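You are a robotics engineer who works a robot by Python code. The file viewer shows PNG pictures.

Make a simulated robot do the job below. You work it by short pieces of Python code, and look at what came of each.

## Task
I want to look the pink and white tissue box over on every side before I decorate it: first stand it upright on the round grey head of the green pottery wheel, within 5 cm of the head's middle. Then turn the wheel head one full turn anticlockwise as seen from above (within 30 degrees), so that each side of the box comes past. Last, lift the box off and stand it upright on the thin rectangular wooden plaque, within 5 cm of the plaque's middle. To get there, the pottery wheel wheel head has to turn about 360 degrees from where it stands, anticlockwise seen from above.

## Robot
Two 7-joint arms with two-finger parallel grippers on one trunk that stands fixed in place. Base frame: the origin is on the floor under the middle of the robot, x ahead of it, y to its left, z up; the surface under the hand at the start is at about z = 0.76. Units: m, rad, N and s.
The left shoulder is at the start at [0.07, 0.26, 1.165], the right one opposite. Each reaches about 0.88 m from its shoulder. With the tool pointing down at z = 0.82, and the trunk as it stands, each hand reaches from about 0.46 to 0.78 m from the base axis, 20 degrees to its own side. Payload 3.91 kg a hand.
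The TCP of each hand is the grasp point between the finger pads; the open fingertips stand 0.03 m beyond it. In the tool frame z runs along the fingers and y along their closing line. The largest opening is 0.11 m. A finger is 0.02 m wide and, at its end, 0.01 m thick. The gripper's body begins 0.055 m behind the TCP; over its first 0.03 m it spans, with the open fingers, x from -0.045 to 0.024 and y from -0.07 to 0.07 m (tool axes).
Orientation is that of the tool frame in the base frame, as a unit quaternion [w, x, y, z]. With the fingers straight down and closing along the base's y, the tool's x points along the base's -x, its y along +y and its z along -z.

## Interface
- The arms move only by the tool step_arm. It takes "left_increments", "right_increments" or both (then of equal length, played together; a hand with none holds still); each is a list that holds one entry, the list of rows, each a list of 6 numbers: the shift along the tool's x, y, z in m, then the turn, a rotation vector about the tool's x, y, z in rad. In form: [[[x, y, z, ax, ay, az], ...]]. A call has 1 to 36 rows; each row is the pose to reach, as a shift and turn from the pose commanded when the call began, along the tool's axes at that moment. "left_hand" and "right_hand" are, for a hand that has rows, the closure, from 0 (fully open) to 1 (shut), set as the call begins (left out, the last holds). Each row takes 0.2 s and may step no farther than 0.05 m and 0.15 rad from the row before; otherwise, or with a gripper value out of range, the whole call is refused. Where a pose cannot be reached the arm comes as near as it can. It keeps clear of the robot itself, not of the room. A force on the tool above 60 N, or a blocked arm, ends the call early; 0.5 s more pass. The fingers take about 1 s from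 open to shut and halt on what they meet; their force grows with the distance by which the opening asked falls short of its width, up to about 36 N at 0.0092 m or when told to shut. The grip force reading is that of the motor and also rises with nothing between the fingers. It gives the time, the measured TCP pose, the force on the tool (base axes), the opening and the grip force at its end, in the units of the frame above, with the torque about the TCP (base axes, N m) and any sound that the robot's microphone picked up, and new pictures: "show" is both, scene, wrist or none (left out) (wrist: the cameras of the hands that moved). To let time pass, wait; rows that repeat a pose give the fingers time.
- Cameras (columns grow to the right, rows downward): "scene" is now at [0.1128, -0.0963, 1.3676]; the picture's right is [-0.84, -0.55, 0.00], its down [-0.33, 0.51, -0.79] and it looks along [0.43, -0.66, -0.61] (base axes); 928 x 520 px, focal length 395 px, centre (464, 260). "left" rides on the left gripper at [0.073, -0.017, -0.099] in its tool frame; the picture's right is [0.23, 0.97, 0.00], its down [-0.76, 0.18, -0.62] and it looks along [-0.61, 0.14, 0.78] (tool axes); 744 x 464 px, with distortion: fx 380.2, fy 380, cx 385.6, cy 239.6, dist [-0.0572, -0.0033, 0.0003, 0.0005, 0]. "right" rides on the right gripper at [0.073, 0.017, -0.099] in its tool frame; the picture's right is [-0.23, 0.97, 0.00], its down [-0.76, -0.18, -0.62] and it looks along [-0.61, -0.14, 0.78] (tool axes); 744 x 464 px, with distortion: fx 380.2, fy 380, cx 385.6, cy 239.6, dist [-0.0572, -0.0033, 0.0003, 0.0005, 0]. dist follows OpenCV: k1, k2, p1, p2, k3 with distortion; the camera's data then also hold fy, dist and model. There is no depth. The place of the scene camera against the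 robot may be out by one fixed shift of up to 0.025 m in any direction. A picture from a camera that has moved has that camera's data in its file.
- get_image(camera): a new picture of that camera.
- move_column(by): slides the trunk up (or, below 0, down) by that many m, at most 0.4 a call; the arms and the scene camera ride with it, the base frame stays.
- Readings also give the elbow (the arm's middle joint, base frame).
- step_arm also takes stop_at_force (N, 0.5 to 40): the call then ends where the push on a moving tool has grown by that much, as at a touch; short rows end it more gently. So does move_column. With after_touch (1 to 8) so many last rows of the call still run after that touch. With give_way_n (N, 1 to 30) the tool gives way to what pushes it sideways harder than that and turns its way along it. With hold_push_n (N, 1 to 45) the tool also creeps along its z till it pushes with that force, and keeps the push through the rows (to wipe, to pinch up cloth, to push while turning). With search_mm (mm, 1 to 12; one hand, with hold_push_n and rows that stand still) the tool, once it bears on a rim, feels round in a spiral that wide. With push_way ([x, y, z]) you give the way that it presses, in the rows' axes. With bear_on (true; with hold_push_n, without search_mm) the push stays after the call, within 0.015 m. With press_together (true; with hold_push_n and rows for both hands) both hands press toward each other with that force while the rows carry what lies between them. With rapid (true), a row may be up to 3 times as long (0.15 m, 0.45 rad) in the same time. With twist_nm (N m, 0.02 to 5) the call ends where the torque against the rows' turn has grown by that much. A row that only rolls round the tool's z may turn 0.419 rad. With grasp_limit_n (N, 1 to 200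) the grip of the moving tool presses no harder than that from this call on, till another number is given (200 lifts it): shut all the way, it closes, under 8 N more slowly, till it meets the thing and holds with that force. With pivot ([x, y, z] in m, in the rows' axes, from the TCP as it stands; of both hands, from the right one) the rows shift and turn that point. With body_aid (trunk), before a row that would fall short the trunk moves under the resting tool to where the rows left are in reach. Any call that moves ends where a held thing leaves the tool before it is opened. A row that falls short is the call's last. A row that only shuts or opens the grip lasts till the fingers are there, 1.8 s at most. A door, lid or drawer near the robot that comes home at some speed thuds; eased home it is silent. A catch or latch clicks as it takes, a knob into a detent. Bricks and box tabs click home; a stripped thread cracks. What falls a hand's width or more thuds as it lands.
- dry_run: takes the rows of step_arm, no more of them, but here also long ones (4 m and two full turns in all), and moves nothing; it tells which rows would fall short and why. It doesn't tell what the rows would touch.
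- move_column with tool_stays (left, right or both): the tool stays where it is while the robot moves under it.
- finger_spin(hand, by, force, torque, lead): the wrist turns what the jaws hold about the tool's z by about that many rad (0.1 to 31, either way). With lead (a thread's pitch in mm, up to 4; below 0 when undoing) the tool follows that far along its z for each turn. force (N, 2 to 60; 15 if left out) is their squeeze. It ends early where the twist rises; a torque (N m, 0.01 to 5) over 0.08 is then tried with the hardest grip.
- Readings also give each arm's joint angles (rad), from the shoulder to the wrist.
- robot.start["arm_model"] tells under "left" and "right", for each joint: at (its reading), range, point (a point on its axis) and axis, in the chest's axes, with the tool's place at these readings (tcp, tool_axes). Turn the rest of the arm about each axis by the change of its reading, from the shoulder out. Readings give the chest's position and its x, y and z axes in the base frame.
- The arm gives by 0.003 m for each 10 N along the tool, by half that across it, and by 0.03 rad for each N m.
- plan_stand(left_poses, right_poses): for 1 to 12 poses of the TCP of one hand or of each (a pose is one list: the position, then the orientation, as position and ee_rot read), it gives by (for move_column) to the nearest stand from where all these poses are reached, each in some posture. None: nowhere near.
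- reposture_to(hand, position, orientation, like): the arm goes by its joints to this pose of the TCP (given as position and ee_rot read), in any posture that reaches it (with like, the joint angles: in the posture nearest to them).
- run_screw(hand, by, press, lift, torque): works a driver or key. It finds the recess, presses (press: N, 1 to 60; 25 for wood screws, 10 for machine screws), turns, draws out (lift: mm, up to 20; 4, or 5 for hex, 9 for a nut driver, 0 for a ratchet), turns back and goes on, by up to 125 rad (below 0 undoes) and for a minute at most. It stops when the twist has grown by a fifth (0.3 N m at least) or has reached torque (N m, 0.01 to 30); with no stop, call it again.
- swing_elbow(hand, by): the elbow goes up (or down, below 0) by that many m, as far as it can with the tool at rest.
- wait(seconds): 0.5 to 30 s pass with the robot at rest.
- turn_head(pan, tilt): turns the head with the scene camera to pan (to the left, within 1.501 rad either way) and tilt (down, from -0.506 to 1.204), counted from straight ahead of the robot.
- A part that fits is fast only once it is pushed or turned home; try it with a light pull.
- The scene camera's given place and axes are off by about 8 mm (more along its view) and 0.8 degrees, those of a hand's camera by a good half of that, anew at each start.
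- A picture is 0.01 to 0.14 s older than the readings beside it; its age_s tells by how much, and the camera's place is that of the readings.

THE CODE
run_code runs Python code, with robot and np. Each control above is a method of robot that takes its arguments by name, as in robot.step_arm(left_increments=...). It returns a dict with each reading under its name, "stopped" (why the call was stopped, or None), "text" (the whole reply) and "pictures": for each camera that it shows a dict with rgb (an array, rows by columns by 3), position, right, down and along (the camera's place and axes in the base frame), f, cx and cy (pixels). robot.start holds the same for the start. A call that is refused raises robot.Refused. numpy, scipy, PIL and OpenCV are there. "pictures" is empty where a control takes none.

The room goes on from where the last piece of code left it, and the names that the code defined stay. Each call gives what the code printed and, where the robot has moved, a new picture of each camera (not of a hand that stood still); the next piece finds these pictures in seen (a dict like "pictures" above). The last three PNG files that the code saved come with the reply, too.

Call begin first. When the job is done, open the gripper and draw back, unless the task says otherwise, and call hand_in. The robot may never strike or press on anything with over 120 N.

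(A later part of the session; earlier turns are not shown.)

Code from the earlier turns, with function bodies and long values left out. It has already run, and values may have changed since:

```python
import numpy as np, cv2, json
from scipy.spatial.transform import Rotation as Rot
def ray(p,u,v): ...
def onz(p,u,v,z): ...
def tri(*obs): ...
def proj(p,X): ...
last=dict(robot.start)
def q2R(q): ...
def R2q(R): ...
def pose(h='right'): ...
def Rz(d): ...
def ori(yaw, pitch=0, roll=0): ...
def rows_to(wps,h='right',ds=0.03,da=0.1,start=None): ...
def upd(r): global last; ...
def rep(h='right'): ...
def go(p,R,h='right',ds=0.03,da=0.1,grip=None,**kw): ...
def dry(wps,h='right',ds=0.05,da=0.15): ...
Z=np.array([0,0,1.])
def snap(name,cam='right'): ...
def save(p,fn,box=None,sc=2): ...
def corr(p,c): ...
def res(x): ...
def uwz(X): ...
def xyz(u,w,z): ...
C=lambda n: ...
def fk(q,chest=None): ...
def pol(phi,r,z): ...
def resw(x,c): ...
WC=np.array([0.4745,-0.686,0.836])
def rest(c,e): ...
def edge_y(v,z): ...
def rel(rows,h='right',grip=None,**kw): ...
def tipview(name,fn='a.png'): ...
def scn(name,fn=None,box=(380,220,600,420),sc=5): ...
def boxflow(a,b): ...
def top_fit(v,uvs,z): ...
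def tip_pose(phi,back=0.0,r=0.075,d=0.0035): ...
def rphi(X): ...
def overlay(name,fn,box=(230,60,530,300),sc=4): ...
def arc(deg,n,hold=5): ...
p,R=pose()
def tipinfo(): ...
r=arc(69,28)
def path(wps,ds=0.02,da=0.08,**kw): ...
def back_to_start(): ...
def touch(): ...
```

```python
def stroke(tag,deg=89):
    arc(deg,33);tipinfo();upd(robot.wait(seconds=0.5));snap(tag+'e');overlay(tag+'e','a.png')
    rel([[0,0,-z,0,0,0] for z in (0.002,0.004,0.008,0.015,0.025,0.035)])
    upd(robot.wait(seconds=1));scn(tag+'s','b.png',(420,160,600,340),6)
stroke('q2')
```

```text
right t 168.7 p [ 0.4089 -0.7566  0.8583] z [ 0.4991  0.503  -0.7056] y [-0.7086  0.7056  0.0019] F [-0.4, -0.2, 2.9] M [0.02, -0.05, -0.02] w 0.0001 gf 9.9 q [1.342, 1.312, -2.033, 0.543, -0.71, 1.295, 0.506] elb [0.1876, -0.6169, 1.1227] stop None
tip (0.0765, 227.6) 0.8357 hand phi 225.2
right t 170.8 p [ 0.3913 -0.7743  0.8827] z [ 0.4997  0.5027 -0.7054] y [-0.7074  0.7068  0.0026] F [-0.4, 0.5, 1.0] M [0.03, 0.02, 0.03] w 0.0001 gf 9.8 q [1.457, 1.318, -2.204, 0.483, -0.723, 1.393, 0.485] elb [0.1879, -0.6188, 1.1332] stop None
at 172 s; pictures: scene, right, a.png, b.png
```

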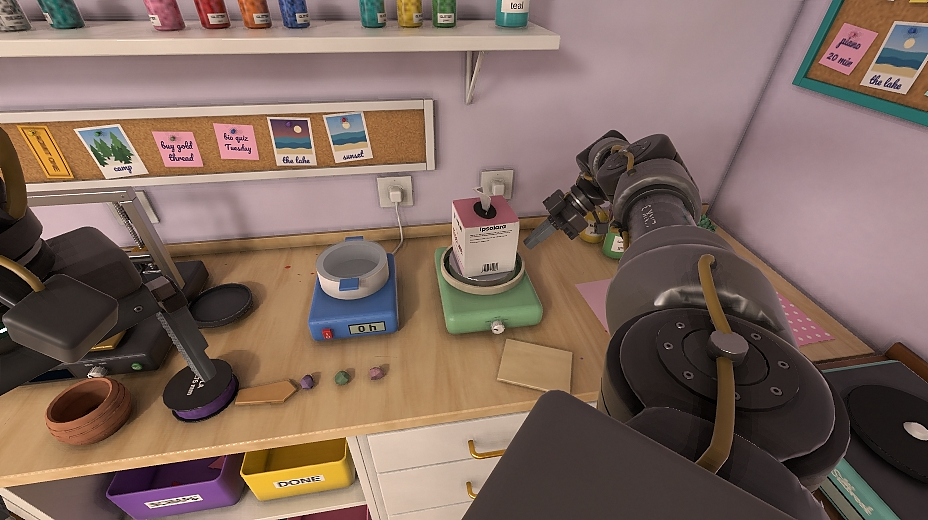

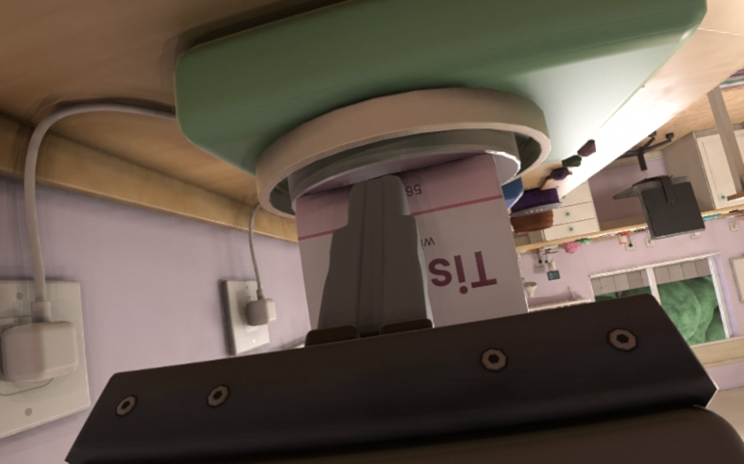

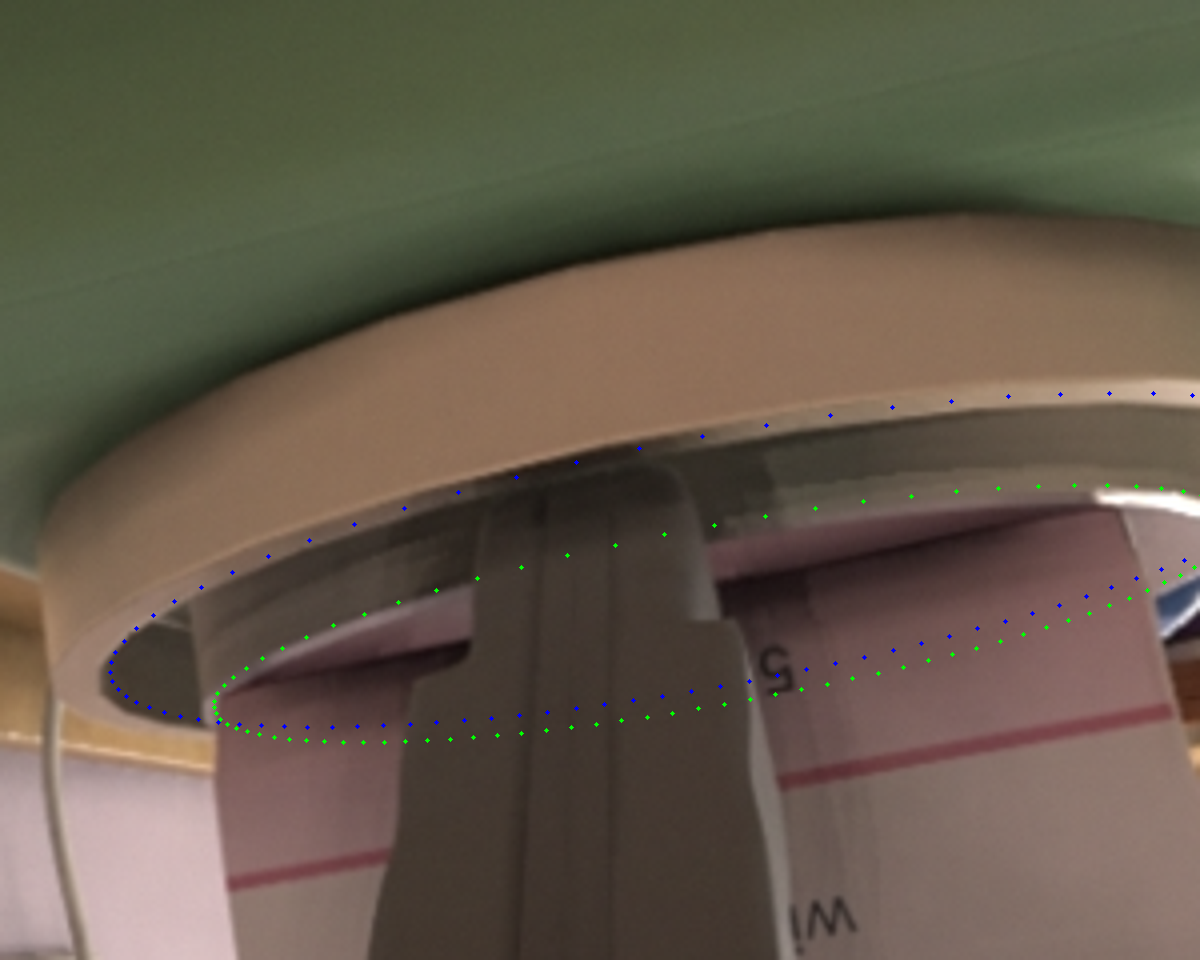

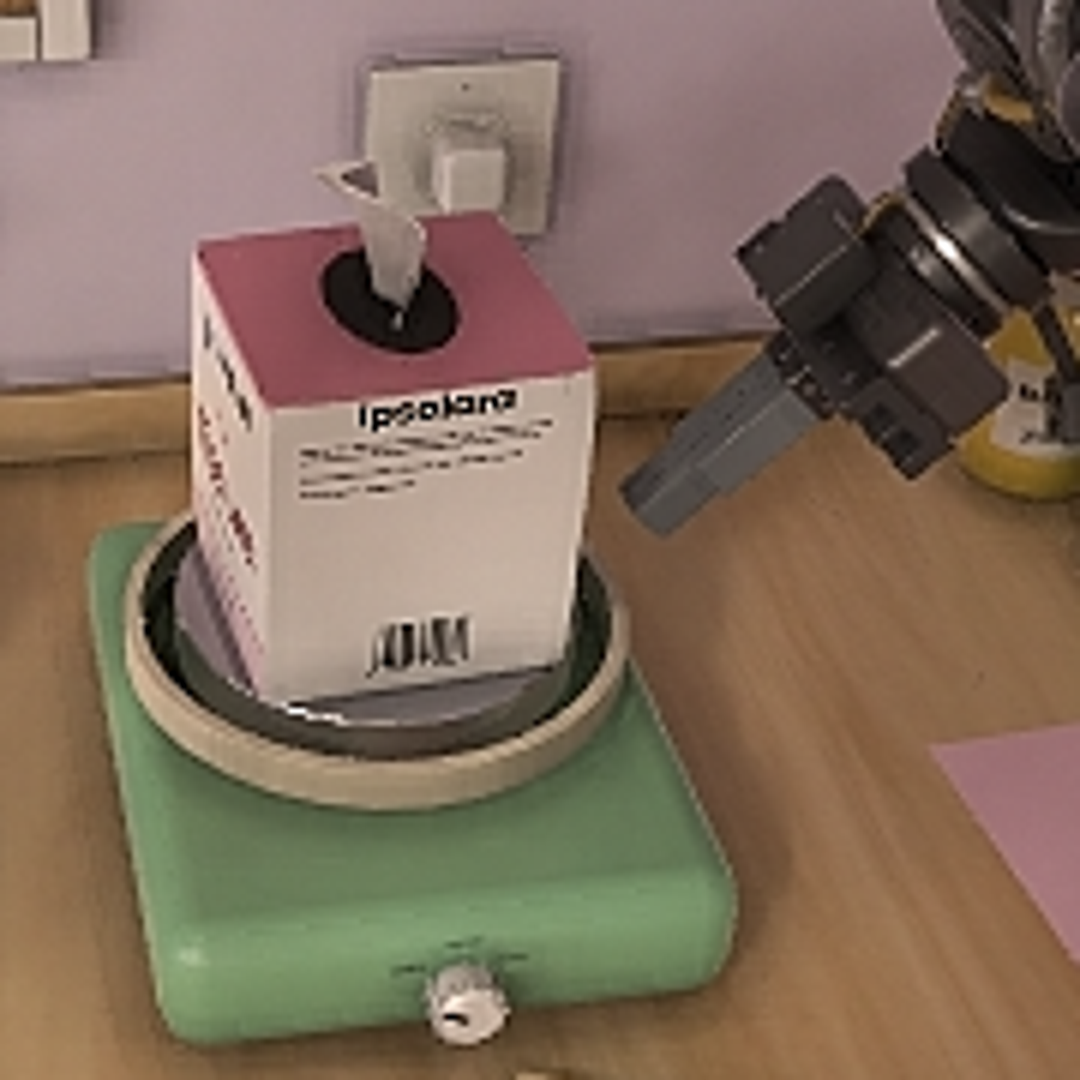

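```python
back_to_start();touch();snap('t7');overlay('t7','c.png');stroke('q3',88)
```

```text
every row is in reach
right t 177.3 p [ 0.4014 -0.613   0.8658] z [ 0.5046 -0.4941 -0.708 ] y [ 0.6948  0.7191 -0.0067] F [0.7, -0.7, 0.1] M [0.01, -0.03, -0.03] w 0.0001 gf 9.8 q [1.669, 1.593, -2.053, 2.138, -0.902, -0.939, 2.649] elb [0.0886, -0.6401, 1.1539] stop None
right t 180.4 p [ 0.4052 -0.6208  0.8603] z [ 0.5096 -0.4898 -0.7074] y [0.6953 0.7187 0.0033] F [-0.8, 0.5, -0.1] M [0.03, 0.01, 0.01] w 0.0001 gf 9.7 q [1.649, 1.597, -2.061, 2.103, -0.813, -0.923, 2.58] elb [0.0893, -0.6402, 1.1513] stop stopped in row 13 (right hand): the force on the tool changed by as much as was asked; the commanded pose now lies on the row's line, as far along as the tool got
tip (0.0754, 136.9) 0.8377 hand phi 136.1
right t 187.8 p [ 0.4079 -0.7549  0.8598] z [ 0.5115  0.4869 -0.708 ] y [-0.6919  0.722  -0.0033] F [-0.9, -1.4, 3.0] M [-0.01, -0.03, -0.01] w 0.0001 gf 10.6 q [1.422, 1.384, -2.063, 0.688, -0.648, 1.194, 0.593] elb [0.1642, -0.6248, 1.1336] stop None
tip (0.0761, 226.6) 0.8371 hand phi 223.6
right t 190.0 p [ 0.3914 -0.7704  0.8828] z [ 0.5135  0.4869 -0.7066] y [-0.6904  0.7234 -0.0033] F [0.0, 0.3, 1.2] M [0.02, -0.01, -0.01] w 0.0001 gf 10.7 q [1.569, 1.37, -2.241, 0.597, -0.73, 1.297, 0.511] elb [0.1701, -0.6265, 1.1461] stop None
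at 191 s; pictures: scene, right, c.png, a.png, b.png
```

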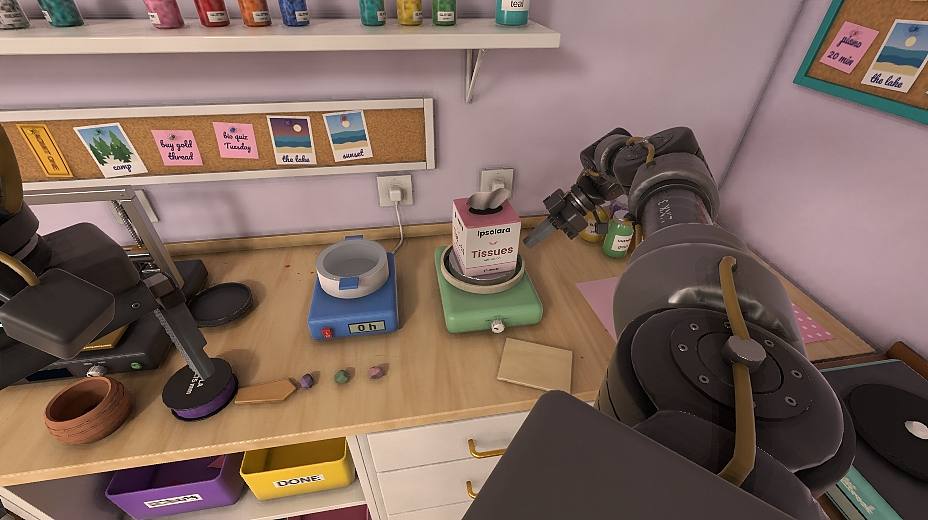

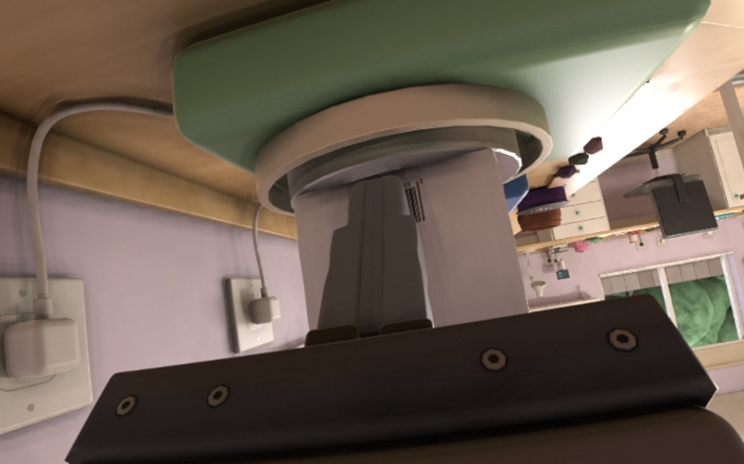

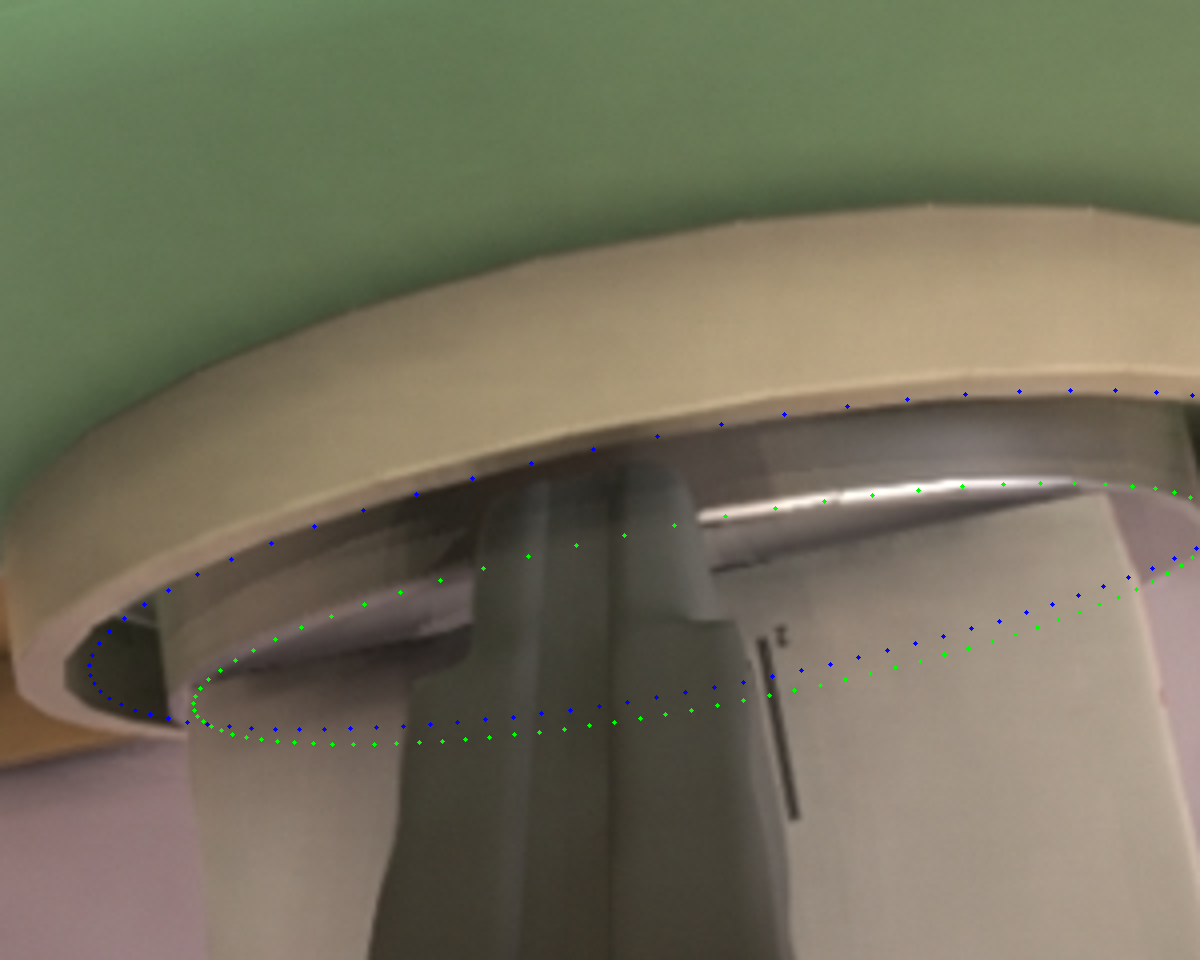

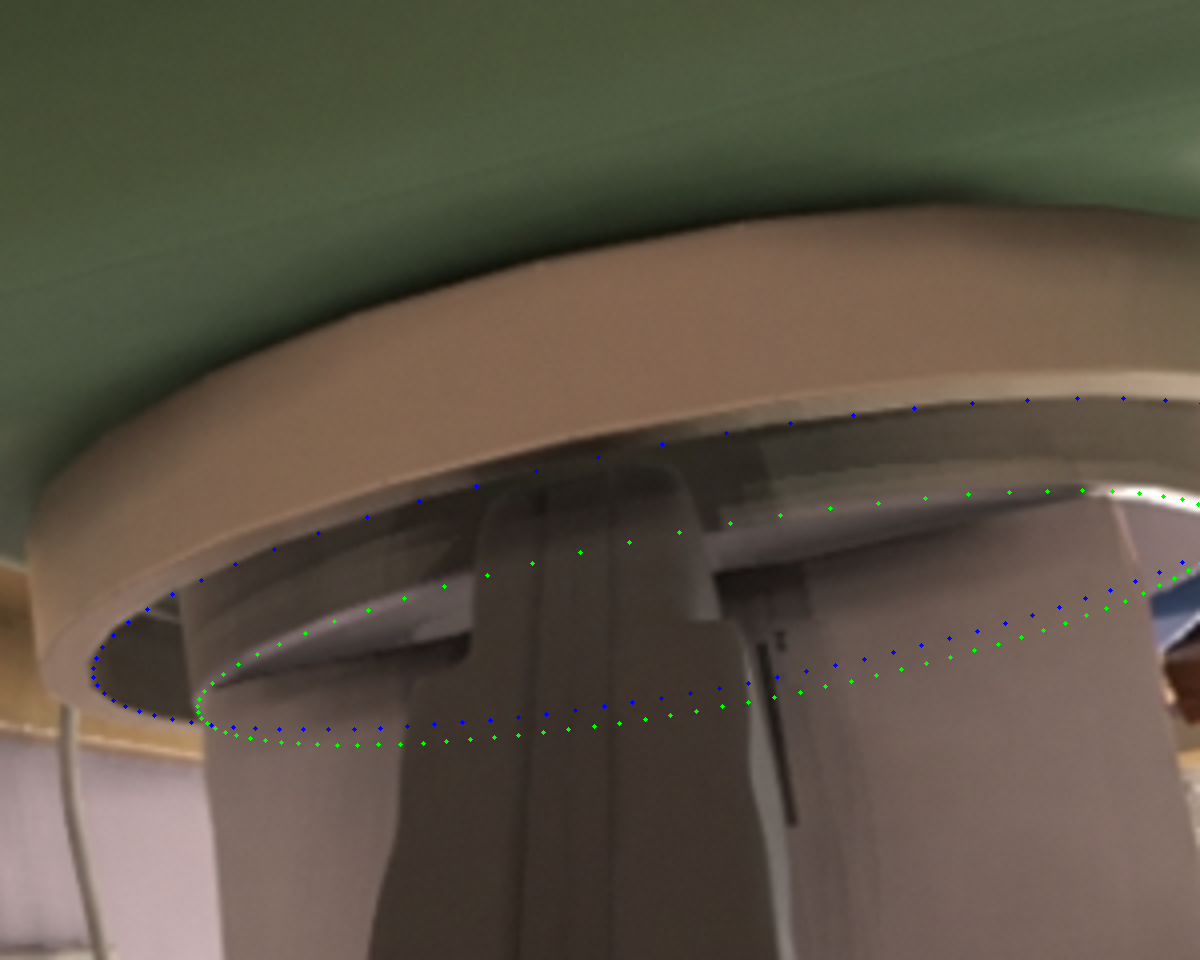

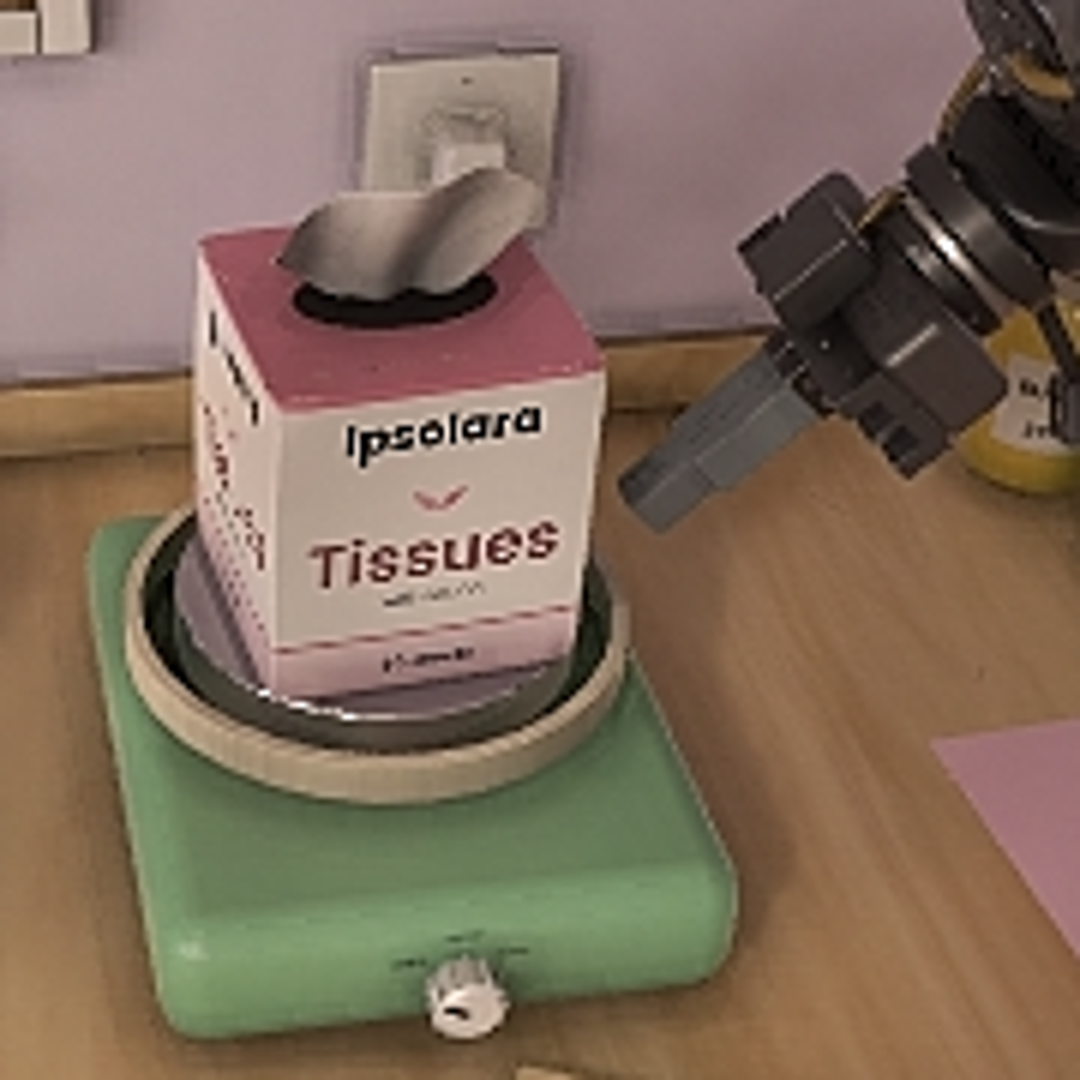

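```python
back_to_start();touch();snap('t8');overlay('t8','c.png');stroke('q4',86)
```

```text
every row is in reach
right t 196.5 p [ 0.3995 -0.6142  0.8664] z [ 0.5111 -0.4847 -0.7098] y [0.6886 0.7251 0.0006] F [0.9, 0.0, -0.4] M [-0.01, -0.03, 0.02] w 0.0001 gf 10.4 q [1.847, 1.618, -2.218, 2.138, -0.881, -0.929, 2.604] elb [0.0822, -0.6388, 1.1489] stop None
right t 200.1 p [ 0.4053 -0.6196  0.8608] z [ 0.5087 -0.4885 -0.7089] y [0.6938 0.7201 0.0016] F [-0.8, 1.1, 0.5] M [0.0, 0.01, -0.01] w 0.0001 gf 10.0 q [1.824, 1.599, -2.229, 2.1, -0.824, -0.922, 2.58] elb [0.0888, -0.6391, 1.151] stop stopped in row 15 (right hand): the force on the tool changed by as much as was asked; the commanded pose now lies on the row's line, as far along as the tool got
tip (0.0762, 136.2) 0.8381 hand phi 136.2
right t 207.7 p [ 0.405  -0.7522  0.8582] z [ 0.5298  0.4665 -0.7083] y [-0.6664  0.7455 -0.0074] F [-1.1, -1.4, 4.7] M [0.03, -0.08, -0.01] w 0.0001 gf 10.2 q [1.506, 1.442, -2.147, 0.808, -0.529, 1.115, 0.723] elb [0.1409, -0.6321, 1.1417] stop None
tip (0.0762, 224.2) 0.8355 hand phi 221.4
right t 209.8 p [ 0.3872 -0.7672  0.8824] z [ 0.5288  0.4652 -0.7099] y [-0.6648  0.747  -0.0058] F [-0.3, 0.1, 0.3] M [0.04, -0.02, -0.01] w 0.0001 gf 10.5 q [1.677, 1.438, -2.278, 0.726, -0.716, 1.182, 0.564] elb [0.1463, -0.6322, 1.1533] stop None
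at 211 s; pictures: scene, right, c.png, a.png, b.png
```

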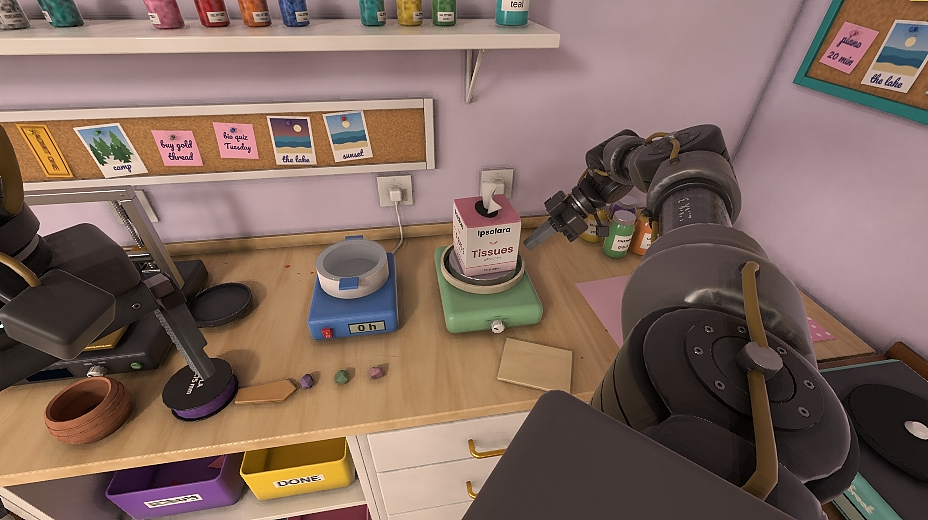

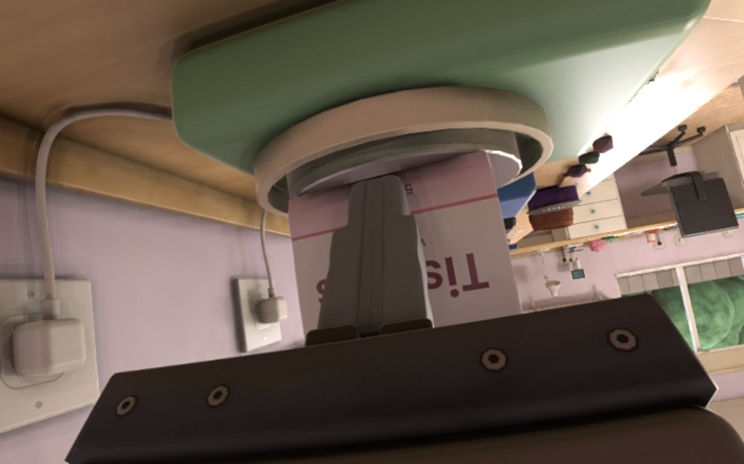

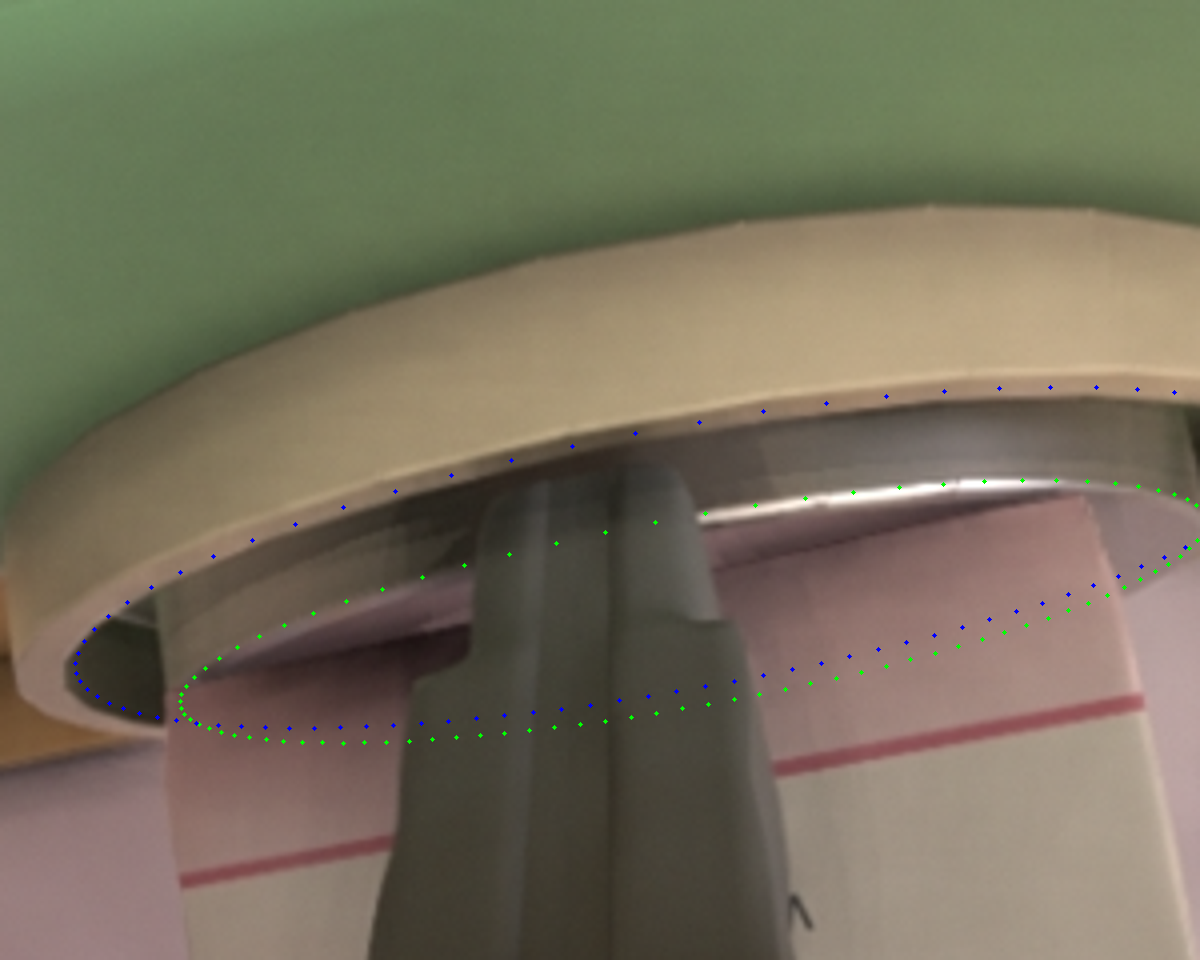

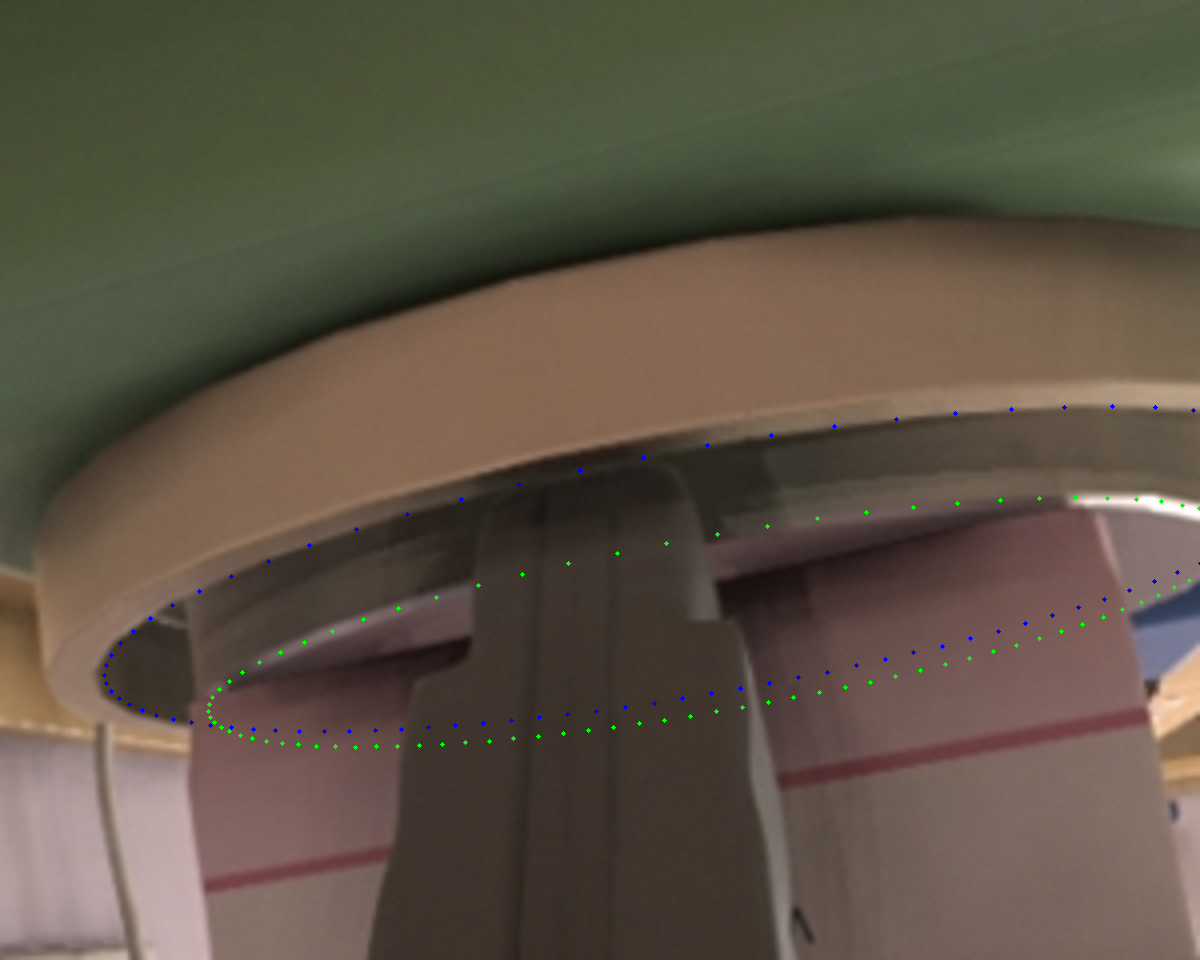

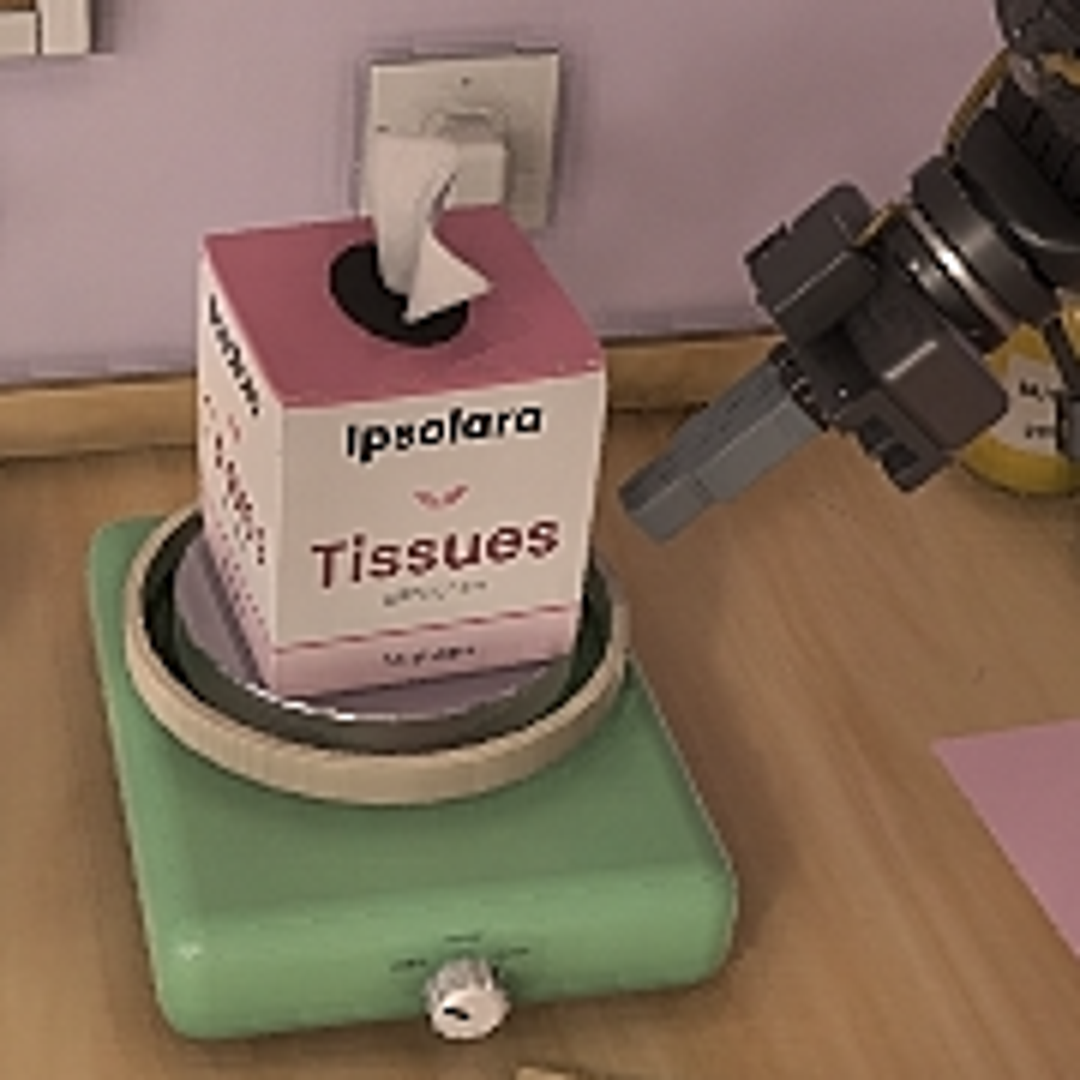

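```python
path([tip_pose(205,0.06),(pol(180,0.19,0.96),ori(5,30))])
go(xyz(-0.20,0.60,1.02),ori(45,0),grip=1-0.08/0.11)
go(xyz(-0.20,0.58,1.0),ori(139.5,0));upd(robot.wait(seconds=0.5))
save(snap('pl1'),'a.png')
print(np.array([uwz(x) for x in fk(last['right_joint angles'])[2]]))
```

```text
right t 213.5 p [ 0.285  -0.6889  0.9607] z [ 0.4955  0.0429 -0.8675] y [-0.0868  0.9962 -0.0004] F [-1.0, 0.0, 0.1] M [0.02, 0.03, -0.02] w 0.0001 gf 10.1 q [1.634, 2.019, -1.482, 1.833, -1.213, 0.145, 1.333] elb [-0.0642, -0.6145, 1.1622] stop None
right t 215.7 p [ 0.2817 -0.5628  1.0207] z [ 0.  0. -1.] y [-0.7119  0.7023  0.    ] F [-1.0, -0.1, 0.1] M [-0.01, 0.04, -0.02] w 0.0793 gf 0.2 q [0.379, 1.948, -0.297, 2.169, -1.456, 0.346, 1.272] elb [0.0499, -0.6149, 1.2982] stop None
right t 219.6 p [ 0.2697 -0.552   0.9993] z [ 0. -0. -1.] y [-0.6542 -0.7563  0.    ] F [0.8, 0.6, 0.3] M [-0.02, 0.0, -0.02] w 0.0793 gf 0.0 q [0.298, 2.1, -0.457, 2.253, -1.155, 0.314, -0.311] elb [0.0446, -0.5935, 1.3436] stop None
[[-0.0841  0.1827  1.162 ]
 [-0.1353  0.2339  1.162 ]
 [-0.2166  0.2912  1.2168]
 [-0.3896  0.4513  1.3416]
 [-0.197   0.5584  1.2627]
 [-0.2025  0.5821  1.1891]
 [-0.2024  0.582   1.1341]]
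at 220 s; pictures: scene, right, a.png
```

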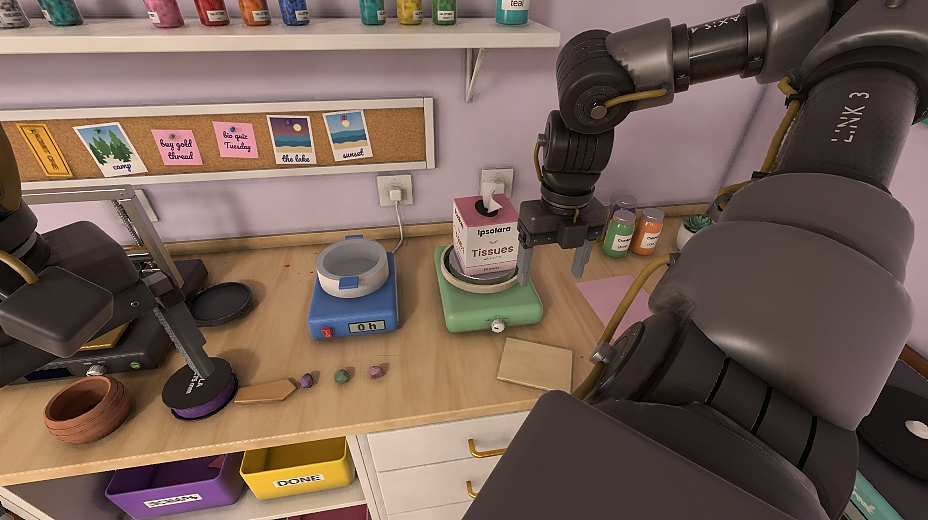

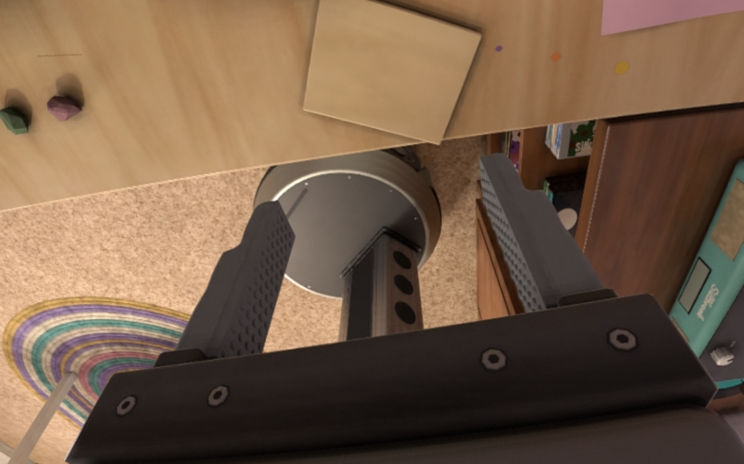

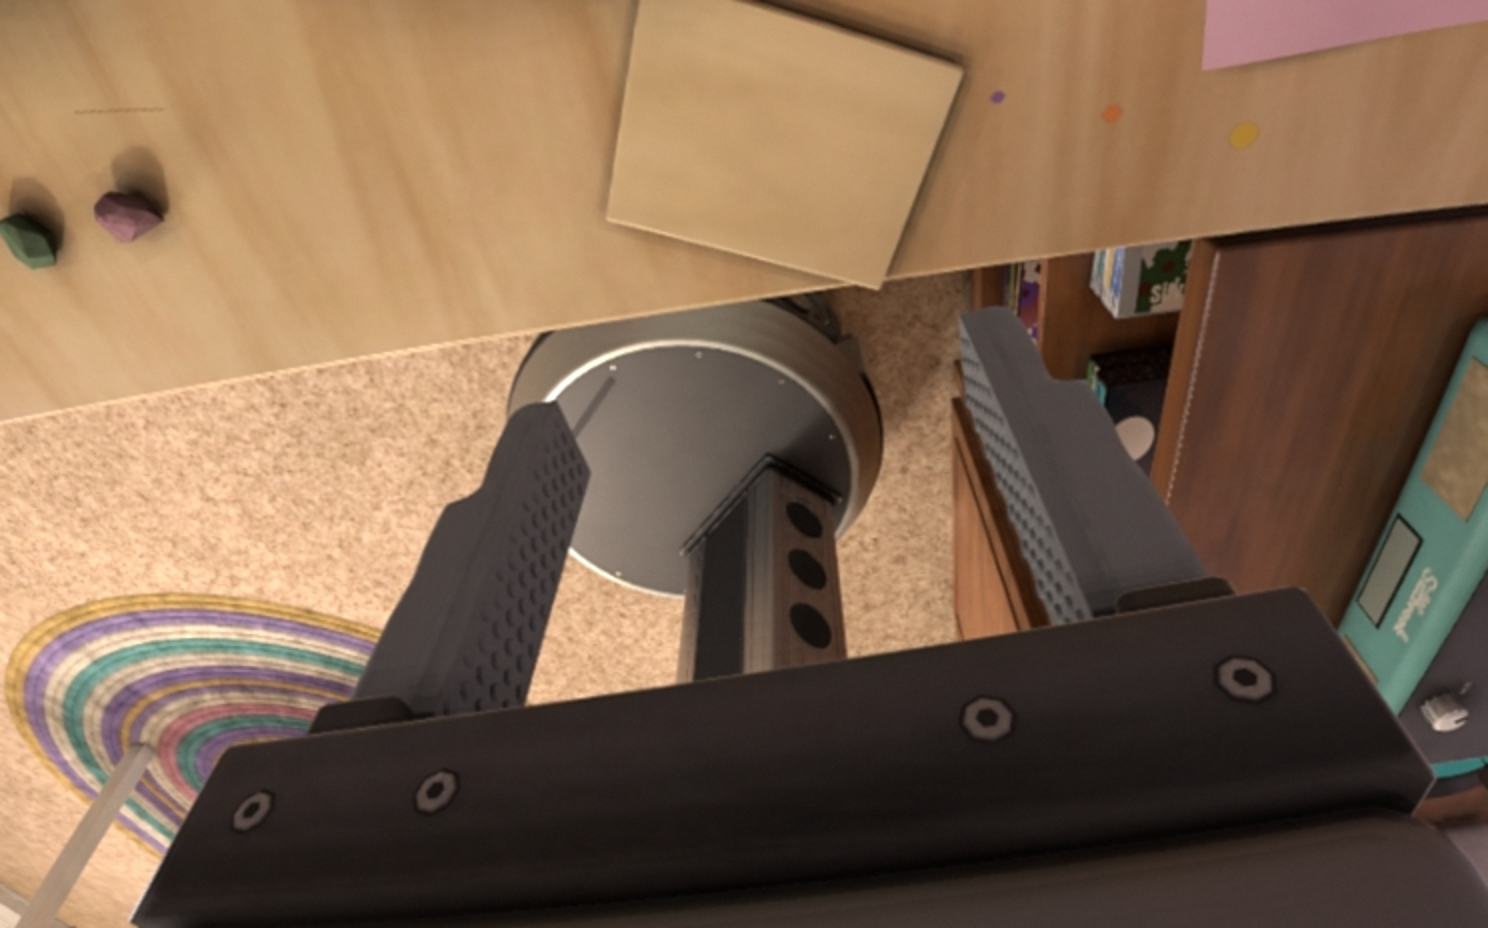

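```python
Xp=top_fit('pl1',[(607,217),(964,68),(879,288)],0.765);print([uwz(x) for x in Xp])
PC=(Xp[0]+Xp[1])/2;print('plaque',PC,uwz(PC),np.linalg.norm(Xp[0]-Xp[2]),np.linalg.norm(Xp[1]-Xp[2]),np.degrees(np.arctan2(*(Xp[0]-Xp[2])[1::-1])))
print('knob',[uwz(x) for x in top_fit('v4',[(1014,116),(1074,106),(1010,77),(1290,15),(830,113)],0.782)],[uwz(x) for x in top_fit('w1',[(815,526),(863,518)],0.782)])
Rg2=ori(139.5)
pre=WC+np.array([-0.002,-0.002,0])-Rg2@np.array([0,-0.006,0]);pre[2]=1.008
ax=Rg2[:,0]
go(pre-0.15*ax,Rg2,ds=0.02)
go(pre-0.07*ax,Rg2,ds=0.01,stop_at_force=4);upd(robot.wait(seconds=0.5))
print(np.array([uwz(x) for x in fk(last['right_joint angles'])[2]]))
save(snap('r1'),'a.png')
```

```text
[array([-0.1257,  0.5583,  0.765 ]), array([-0.2834,  0.5951,  0.765 ]), array([-0.2428,  0.5051,  0.765 ])]
plaque [ 0.2631 -0.5524  0.765 ] [-0.2045  0.5767  0.765 ] 0.12858939439785416 0.09868203646715197 20.59925120009094
knob [array([-0.1387,  0.6531,  0.782 ]), array([-0.1637,  0.652 ,  0.782 ]), array([-0.1385,  0.6684,  0.782 ]), array([-0.2524,  0.67  ,  0.782 ]), array([-0.0636,  0.6705,  0.782 ])] [array([-0.1392,  0.6489,  0.782 ]), array([-0.1618,  0.6485,  0.782 ])]
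right t 221.6 p [ 0.3558 -0.5965  1.009 ] z [ 0. -0. -1.] y [-0.646  -0.7633  0.    ] F [-0.3, -0.1, 0.3] M [-0.03, 0.03, 0.02] w 0.0793 gf 0.1 q [-0.117, 2.098, -0.134, 1.89, -1.147, 0.412, -0.463] elb [0.1223, -0.588, 1.3428] stop None
right t 225.1 p [ 0.4138 -0.6463  1.0064] z [ 0. -0. -1.] y [-0.6508 -0.7592  0.    ] F [0.6, 0.7, -0.9] M [-0.02, -0.02, 0.03] w 0.0793 gf 0.0 q [-0.428, 2.171, -0.024, 1.545, -1.056, 0.552, -0.609] elb [0.187, -0.572, 1.3426] stop None
[[-0.0841  0.1829  1.162 ]
 [-0.1353  0.2341  1.162 ]
 [-0.183   0.319   1.2203]
 [-0.2747  0.5374  1.3429]
 [-0.1448  0.7147  1.262 ]
 [-0.1655  0.7497  1.196 ]
 [-0.1654  0.7498  1.141 ]]
at 226 s; pictures: scene, right, a.png
```

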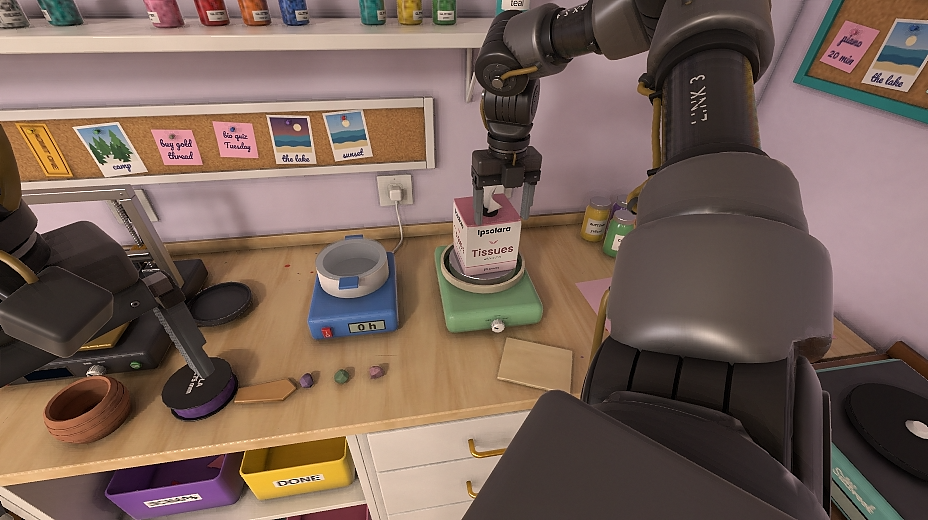

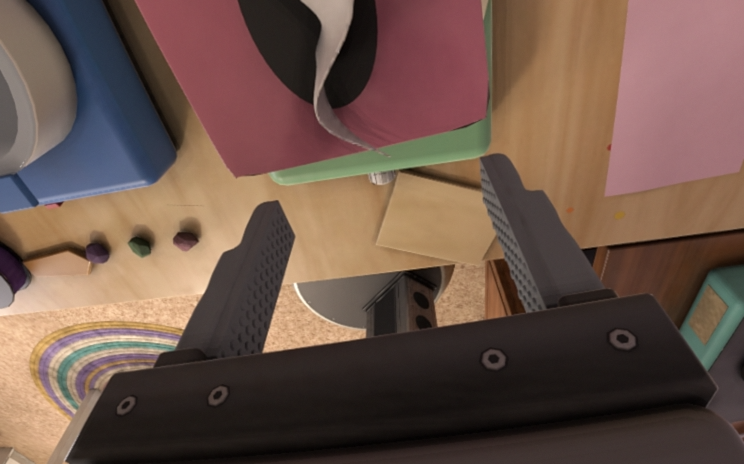

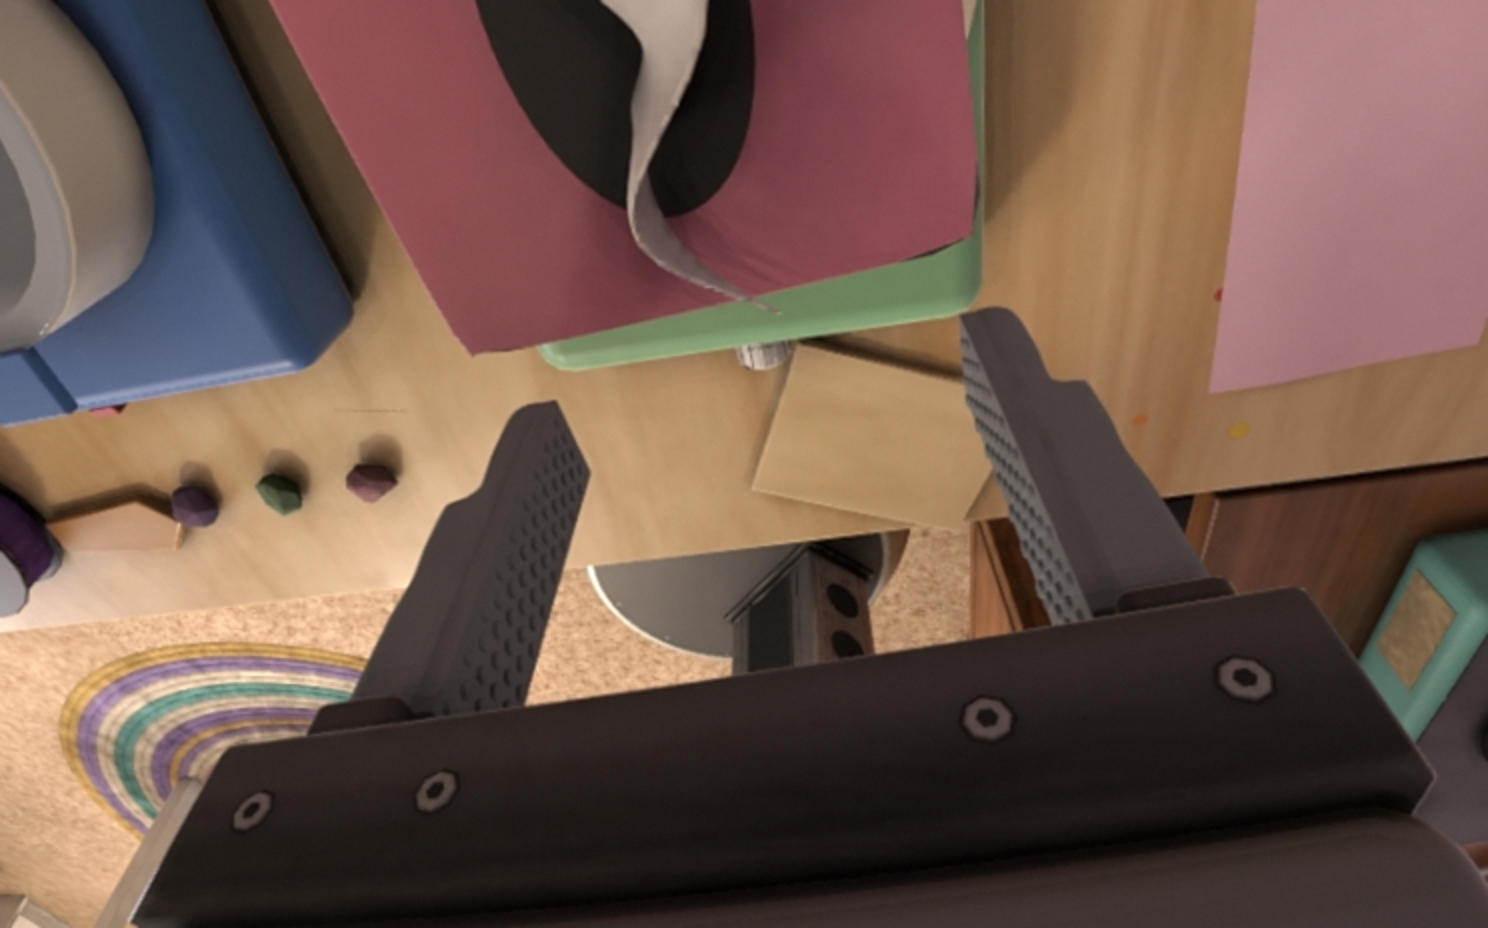

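```python
go(pre-0.002*Z,Rg2,ds=0.008,stop_at_force=4);upd(robot.wait(seconds=0.5))
print(np.array([uwz(x) for x in fk(last['right_joint angles'])[2]]))
save(snap('r2'),'a.png')
```

```text
right t 229.0 p [ 0.4691 -0.6936  1.0066] z [ 0. -0. -1.] y [-0.6508 -0.7592  0.    ] F [0.2, -0.5, 0.5] M [0.01, -0.02, 0.0] w 0.0793 gf 0.2 q [-0.738, 2.279, 0.016, 1.154, -0.948, 0.787, -0.721] elb [0.2621, -0.5466, 1.3234] stop None
[[-0.0841  0.1829  1.162 ]
 [-0.1353  0.2341  1.162 ]
 [-0.1611  0.3302  1.2167]
 [-0.2047  0.5706  1.3237]
 [-0.1258  0.7784  1.2504]
 [-0.1589  0.8224  1.1958]
 [-0.1588  0.8226  1.1408]]
at 230 s; pictures: scene, right, a.png
```

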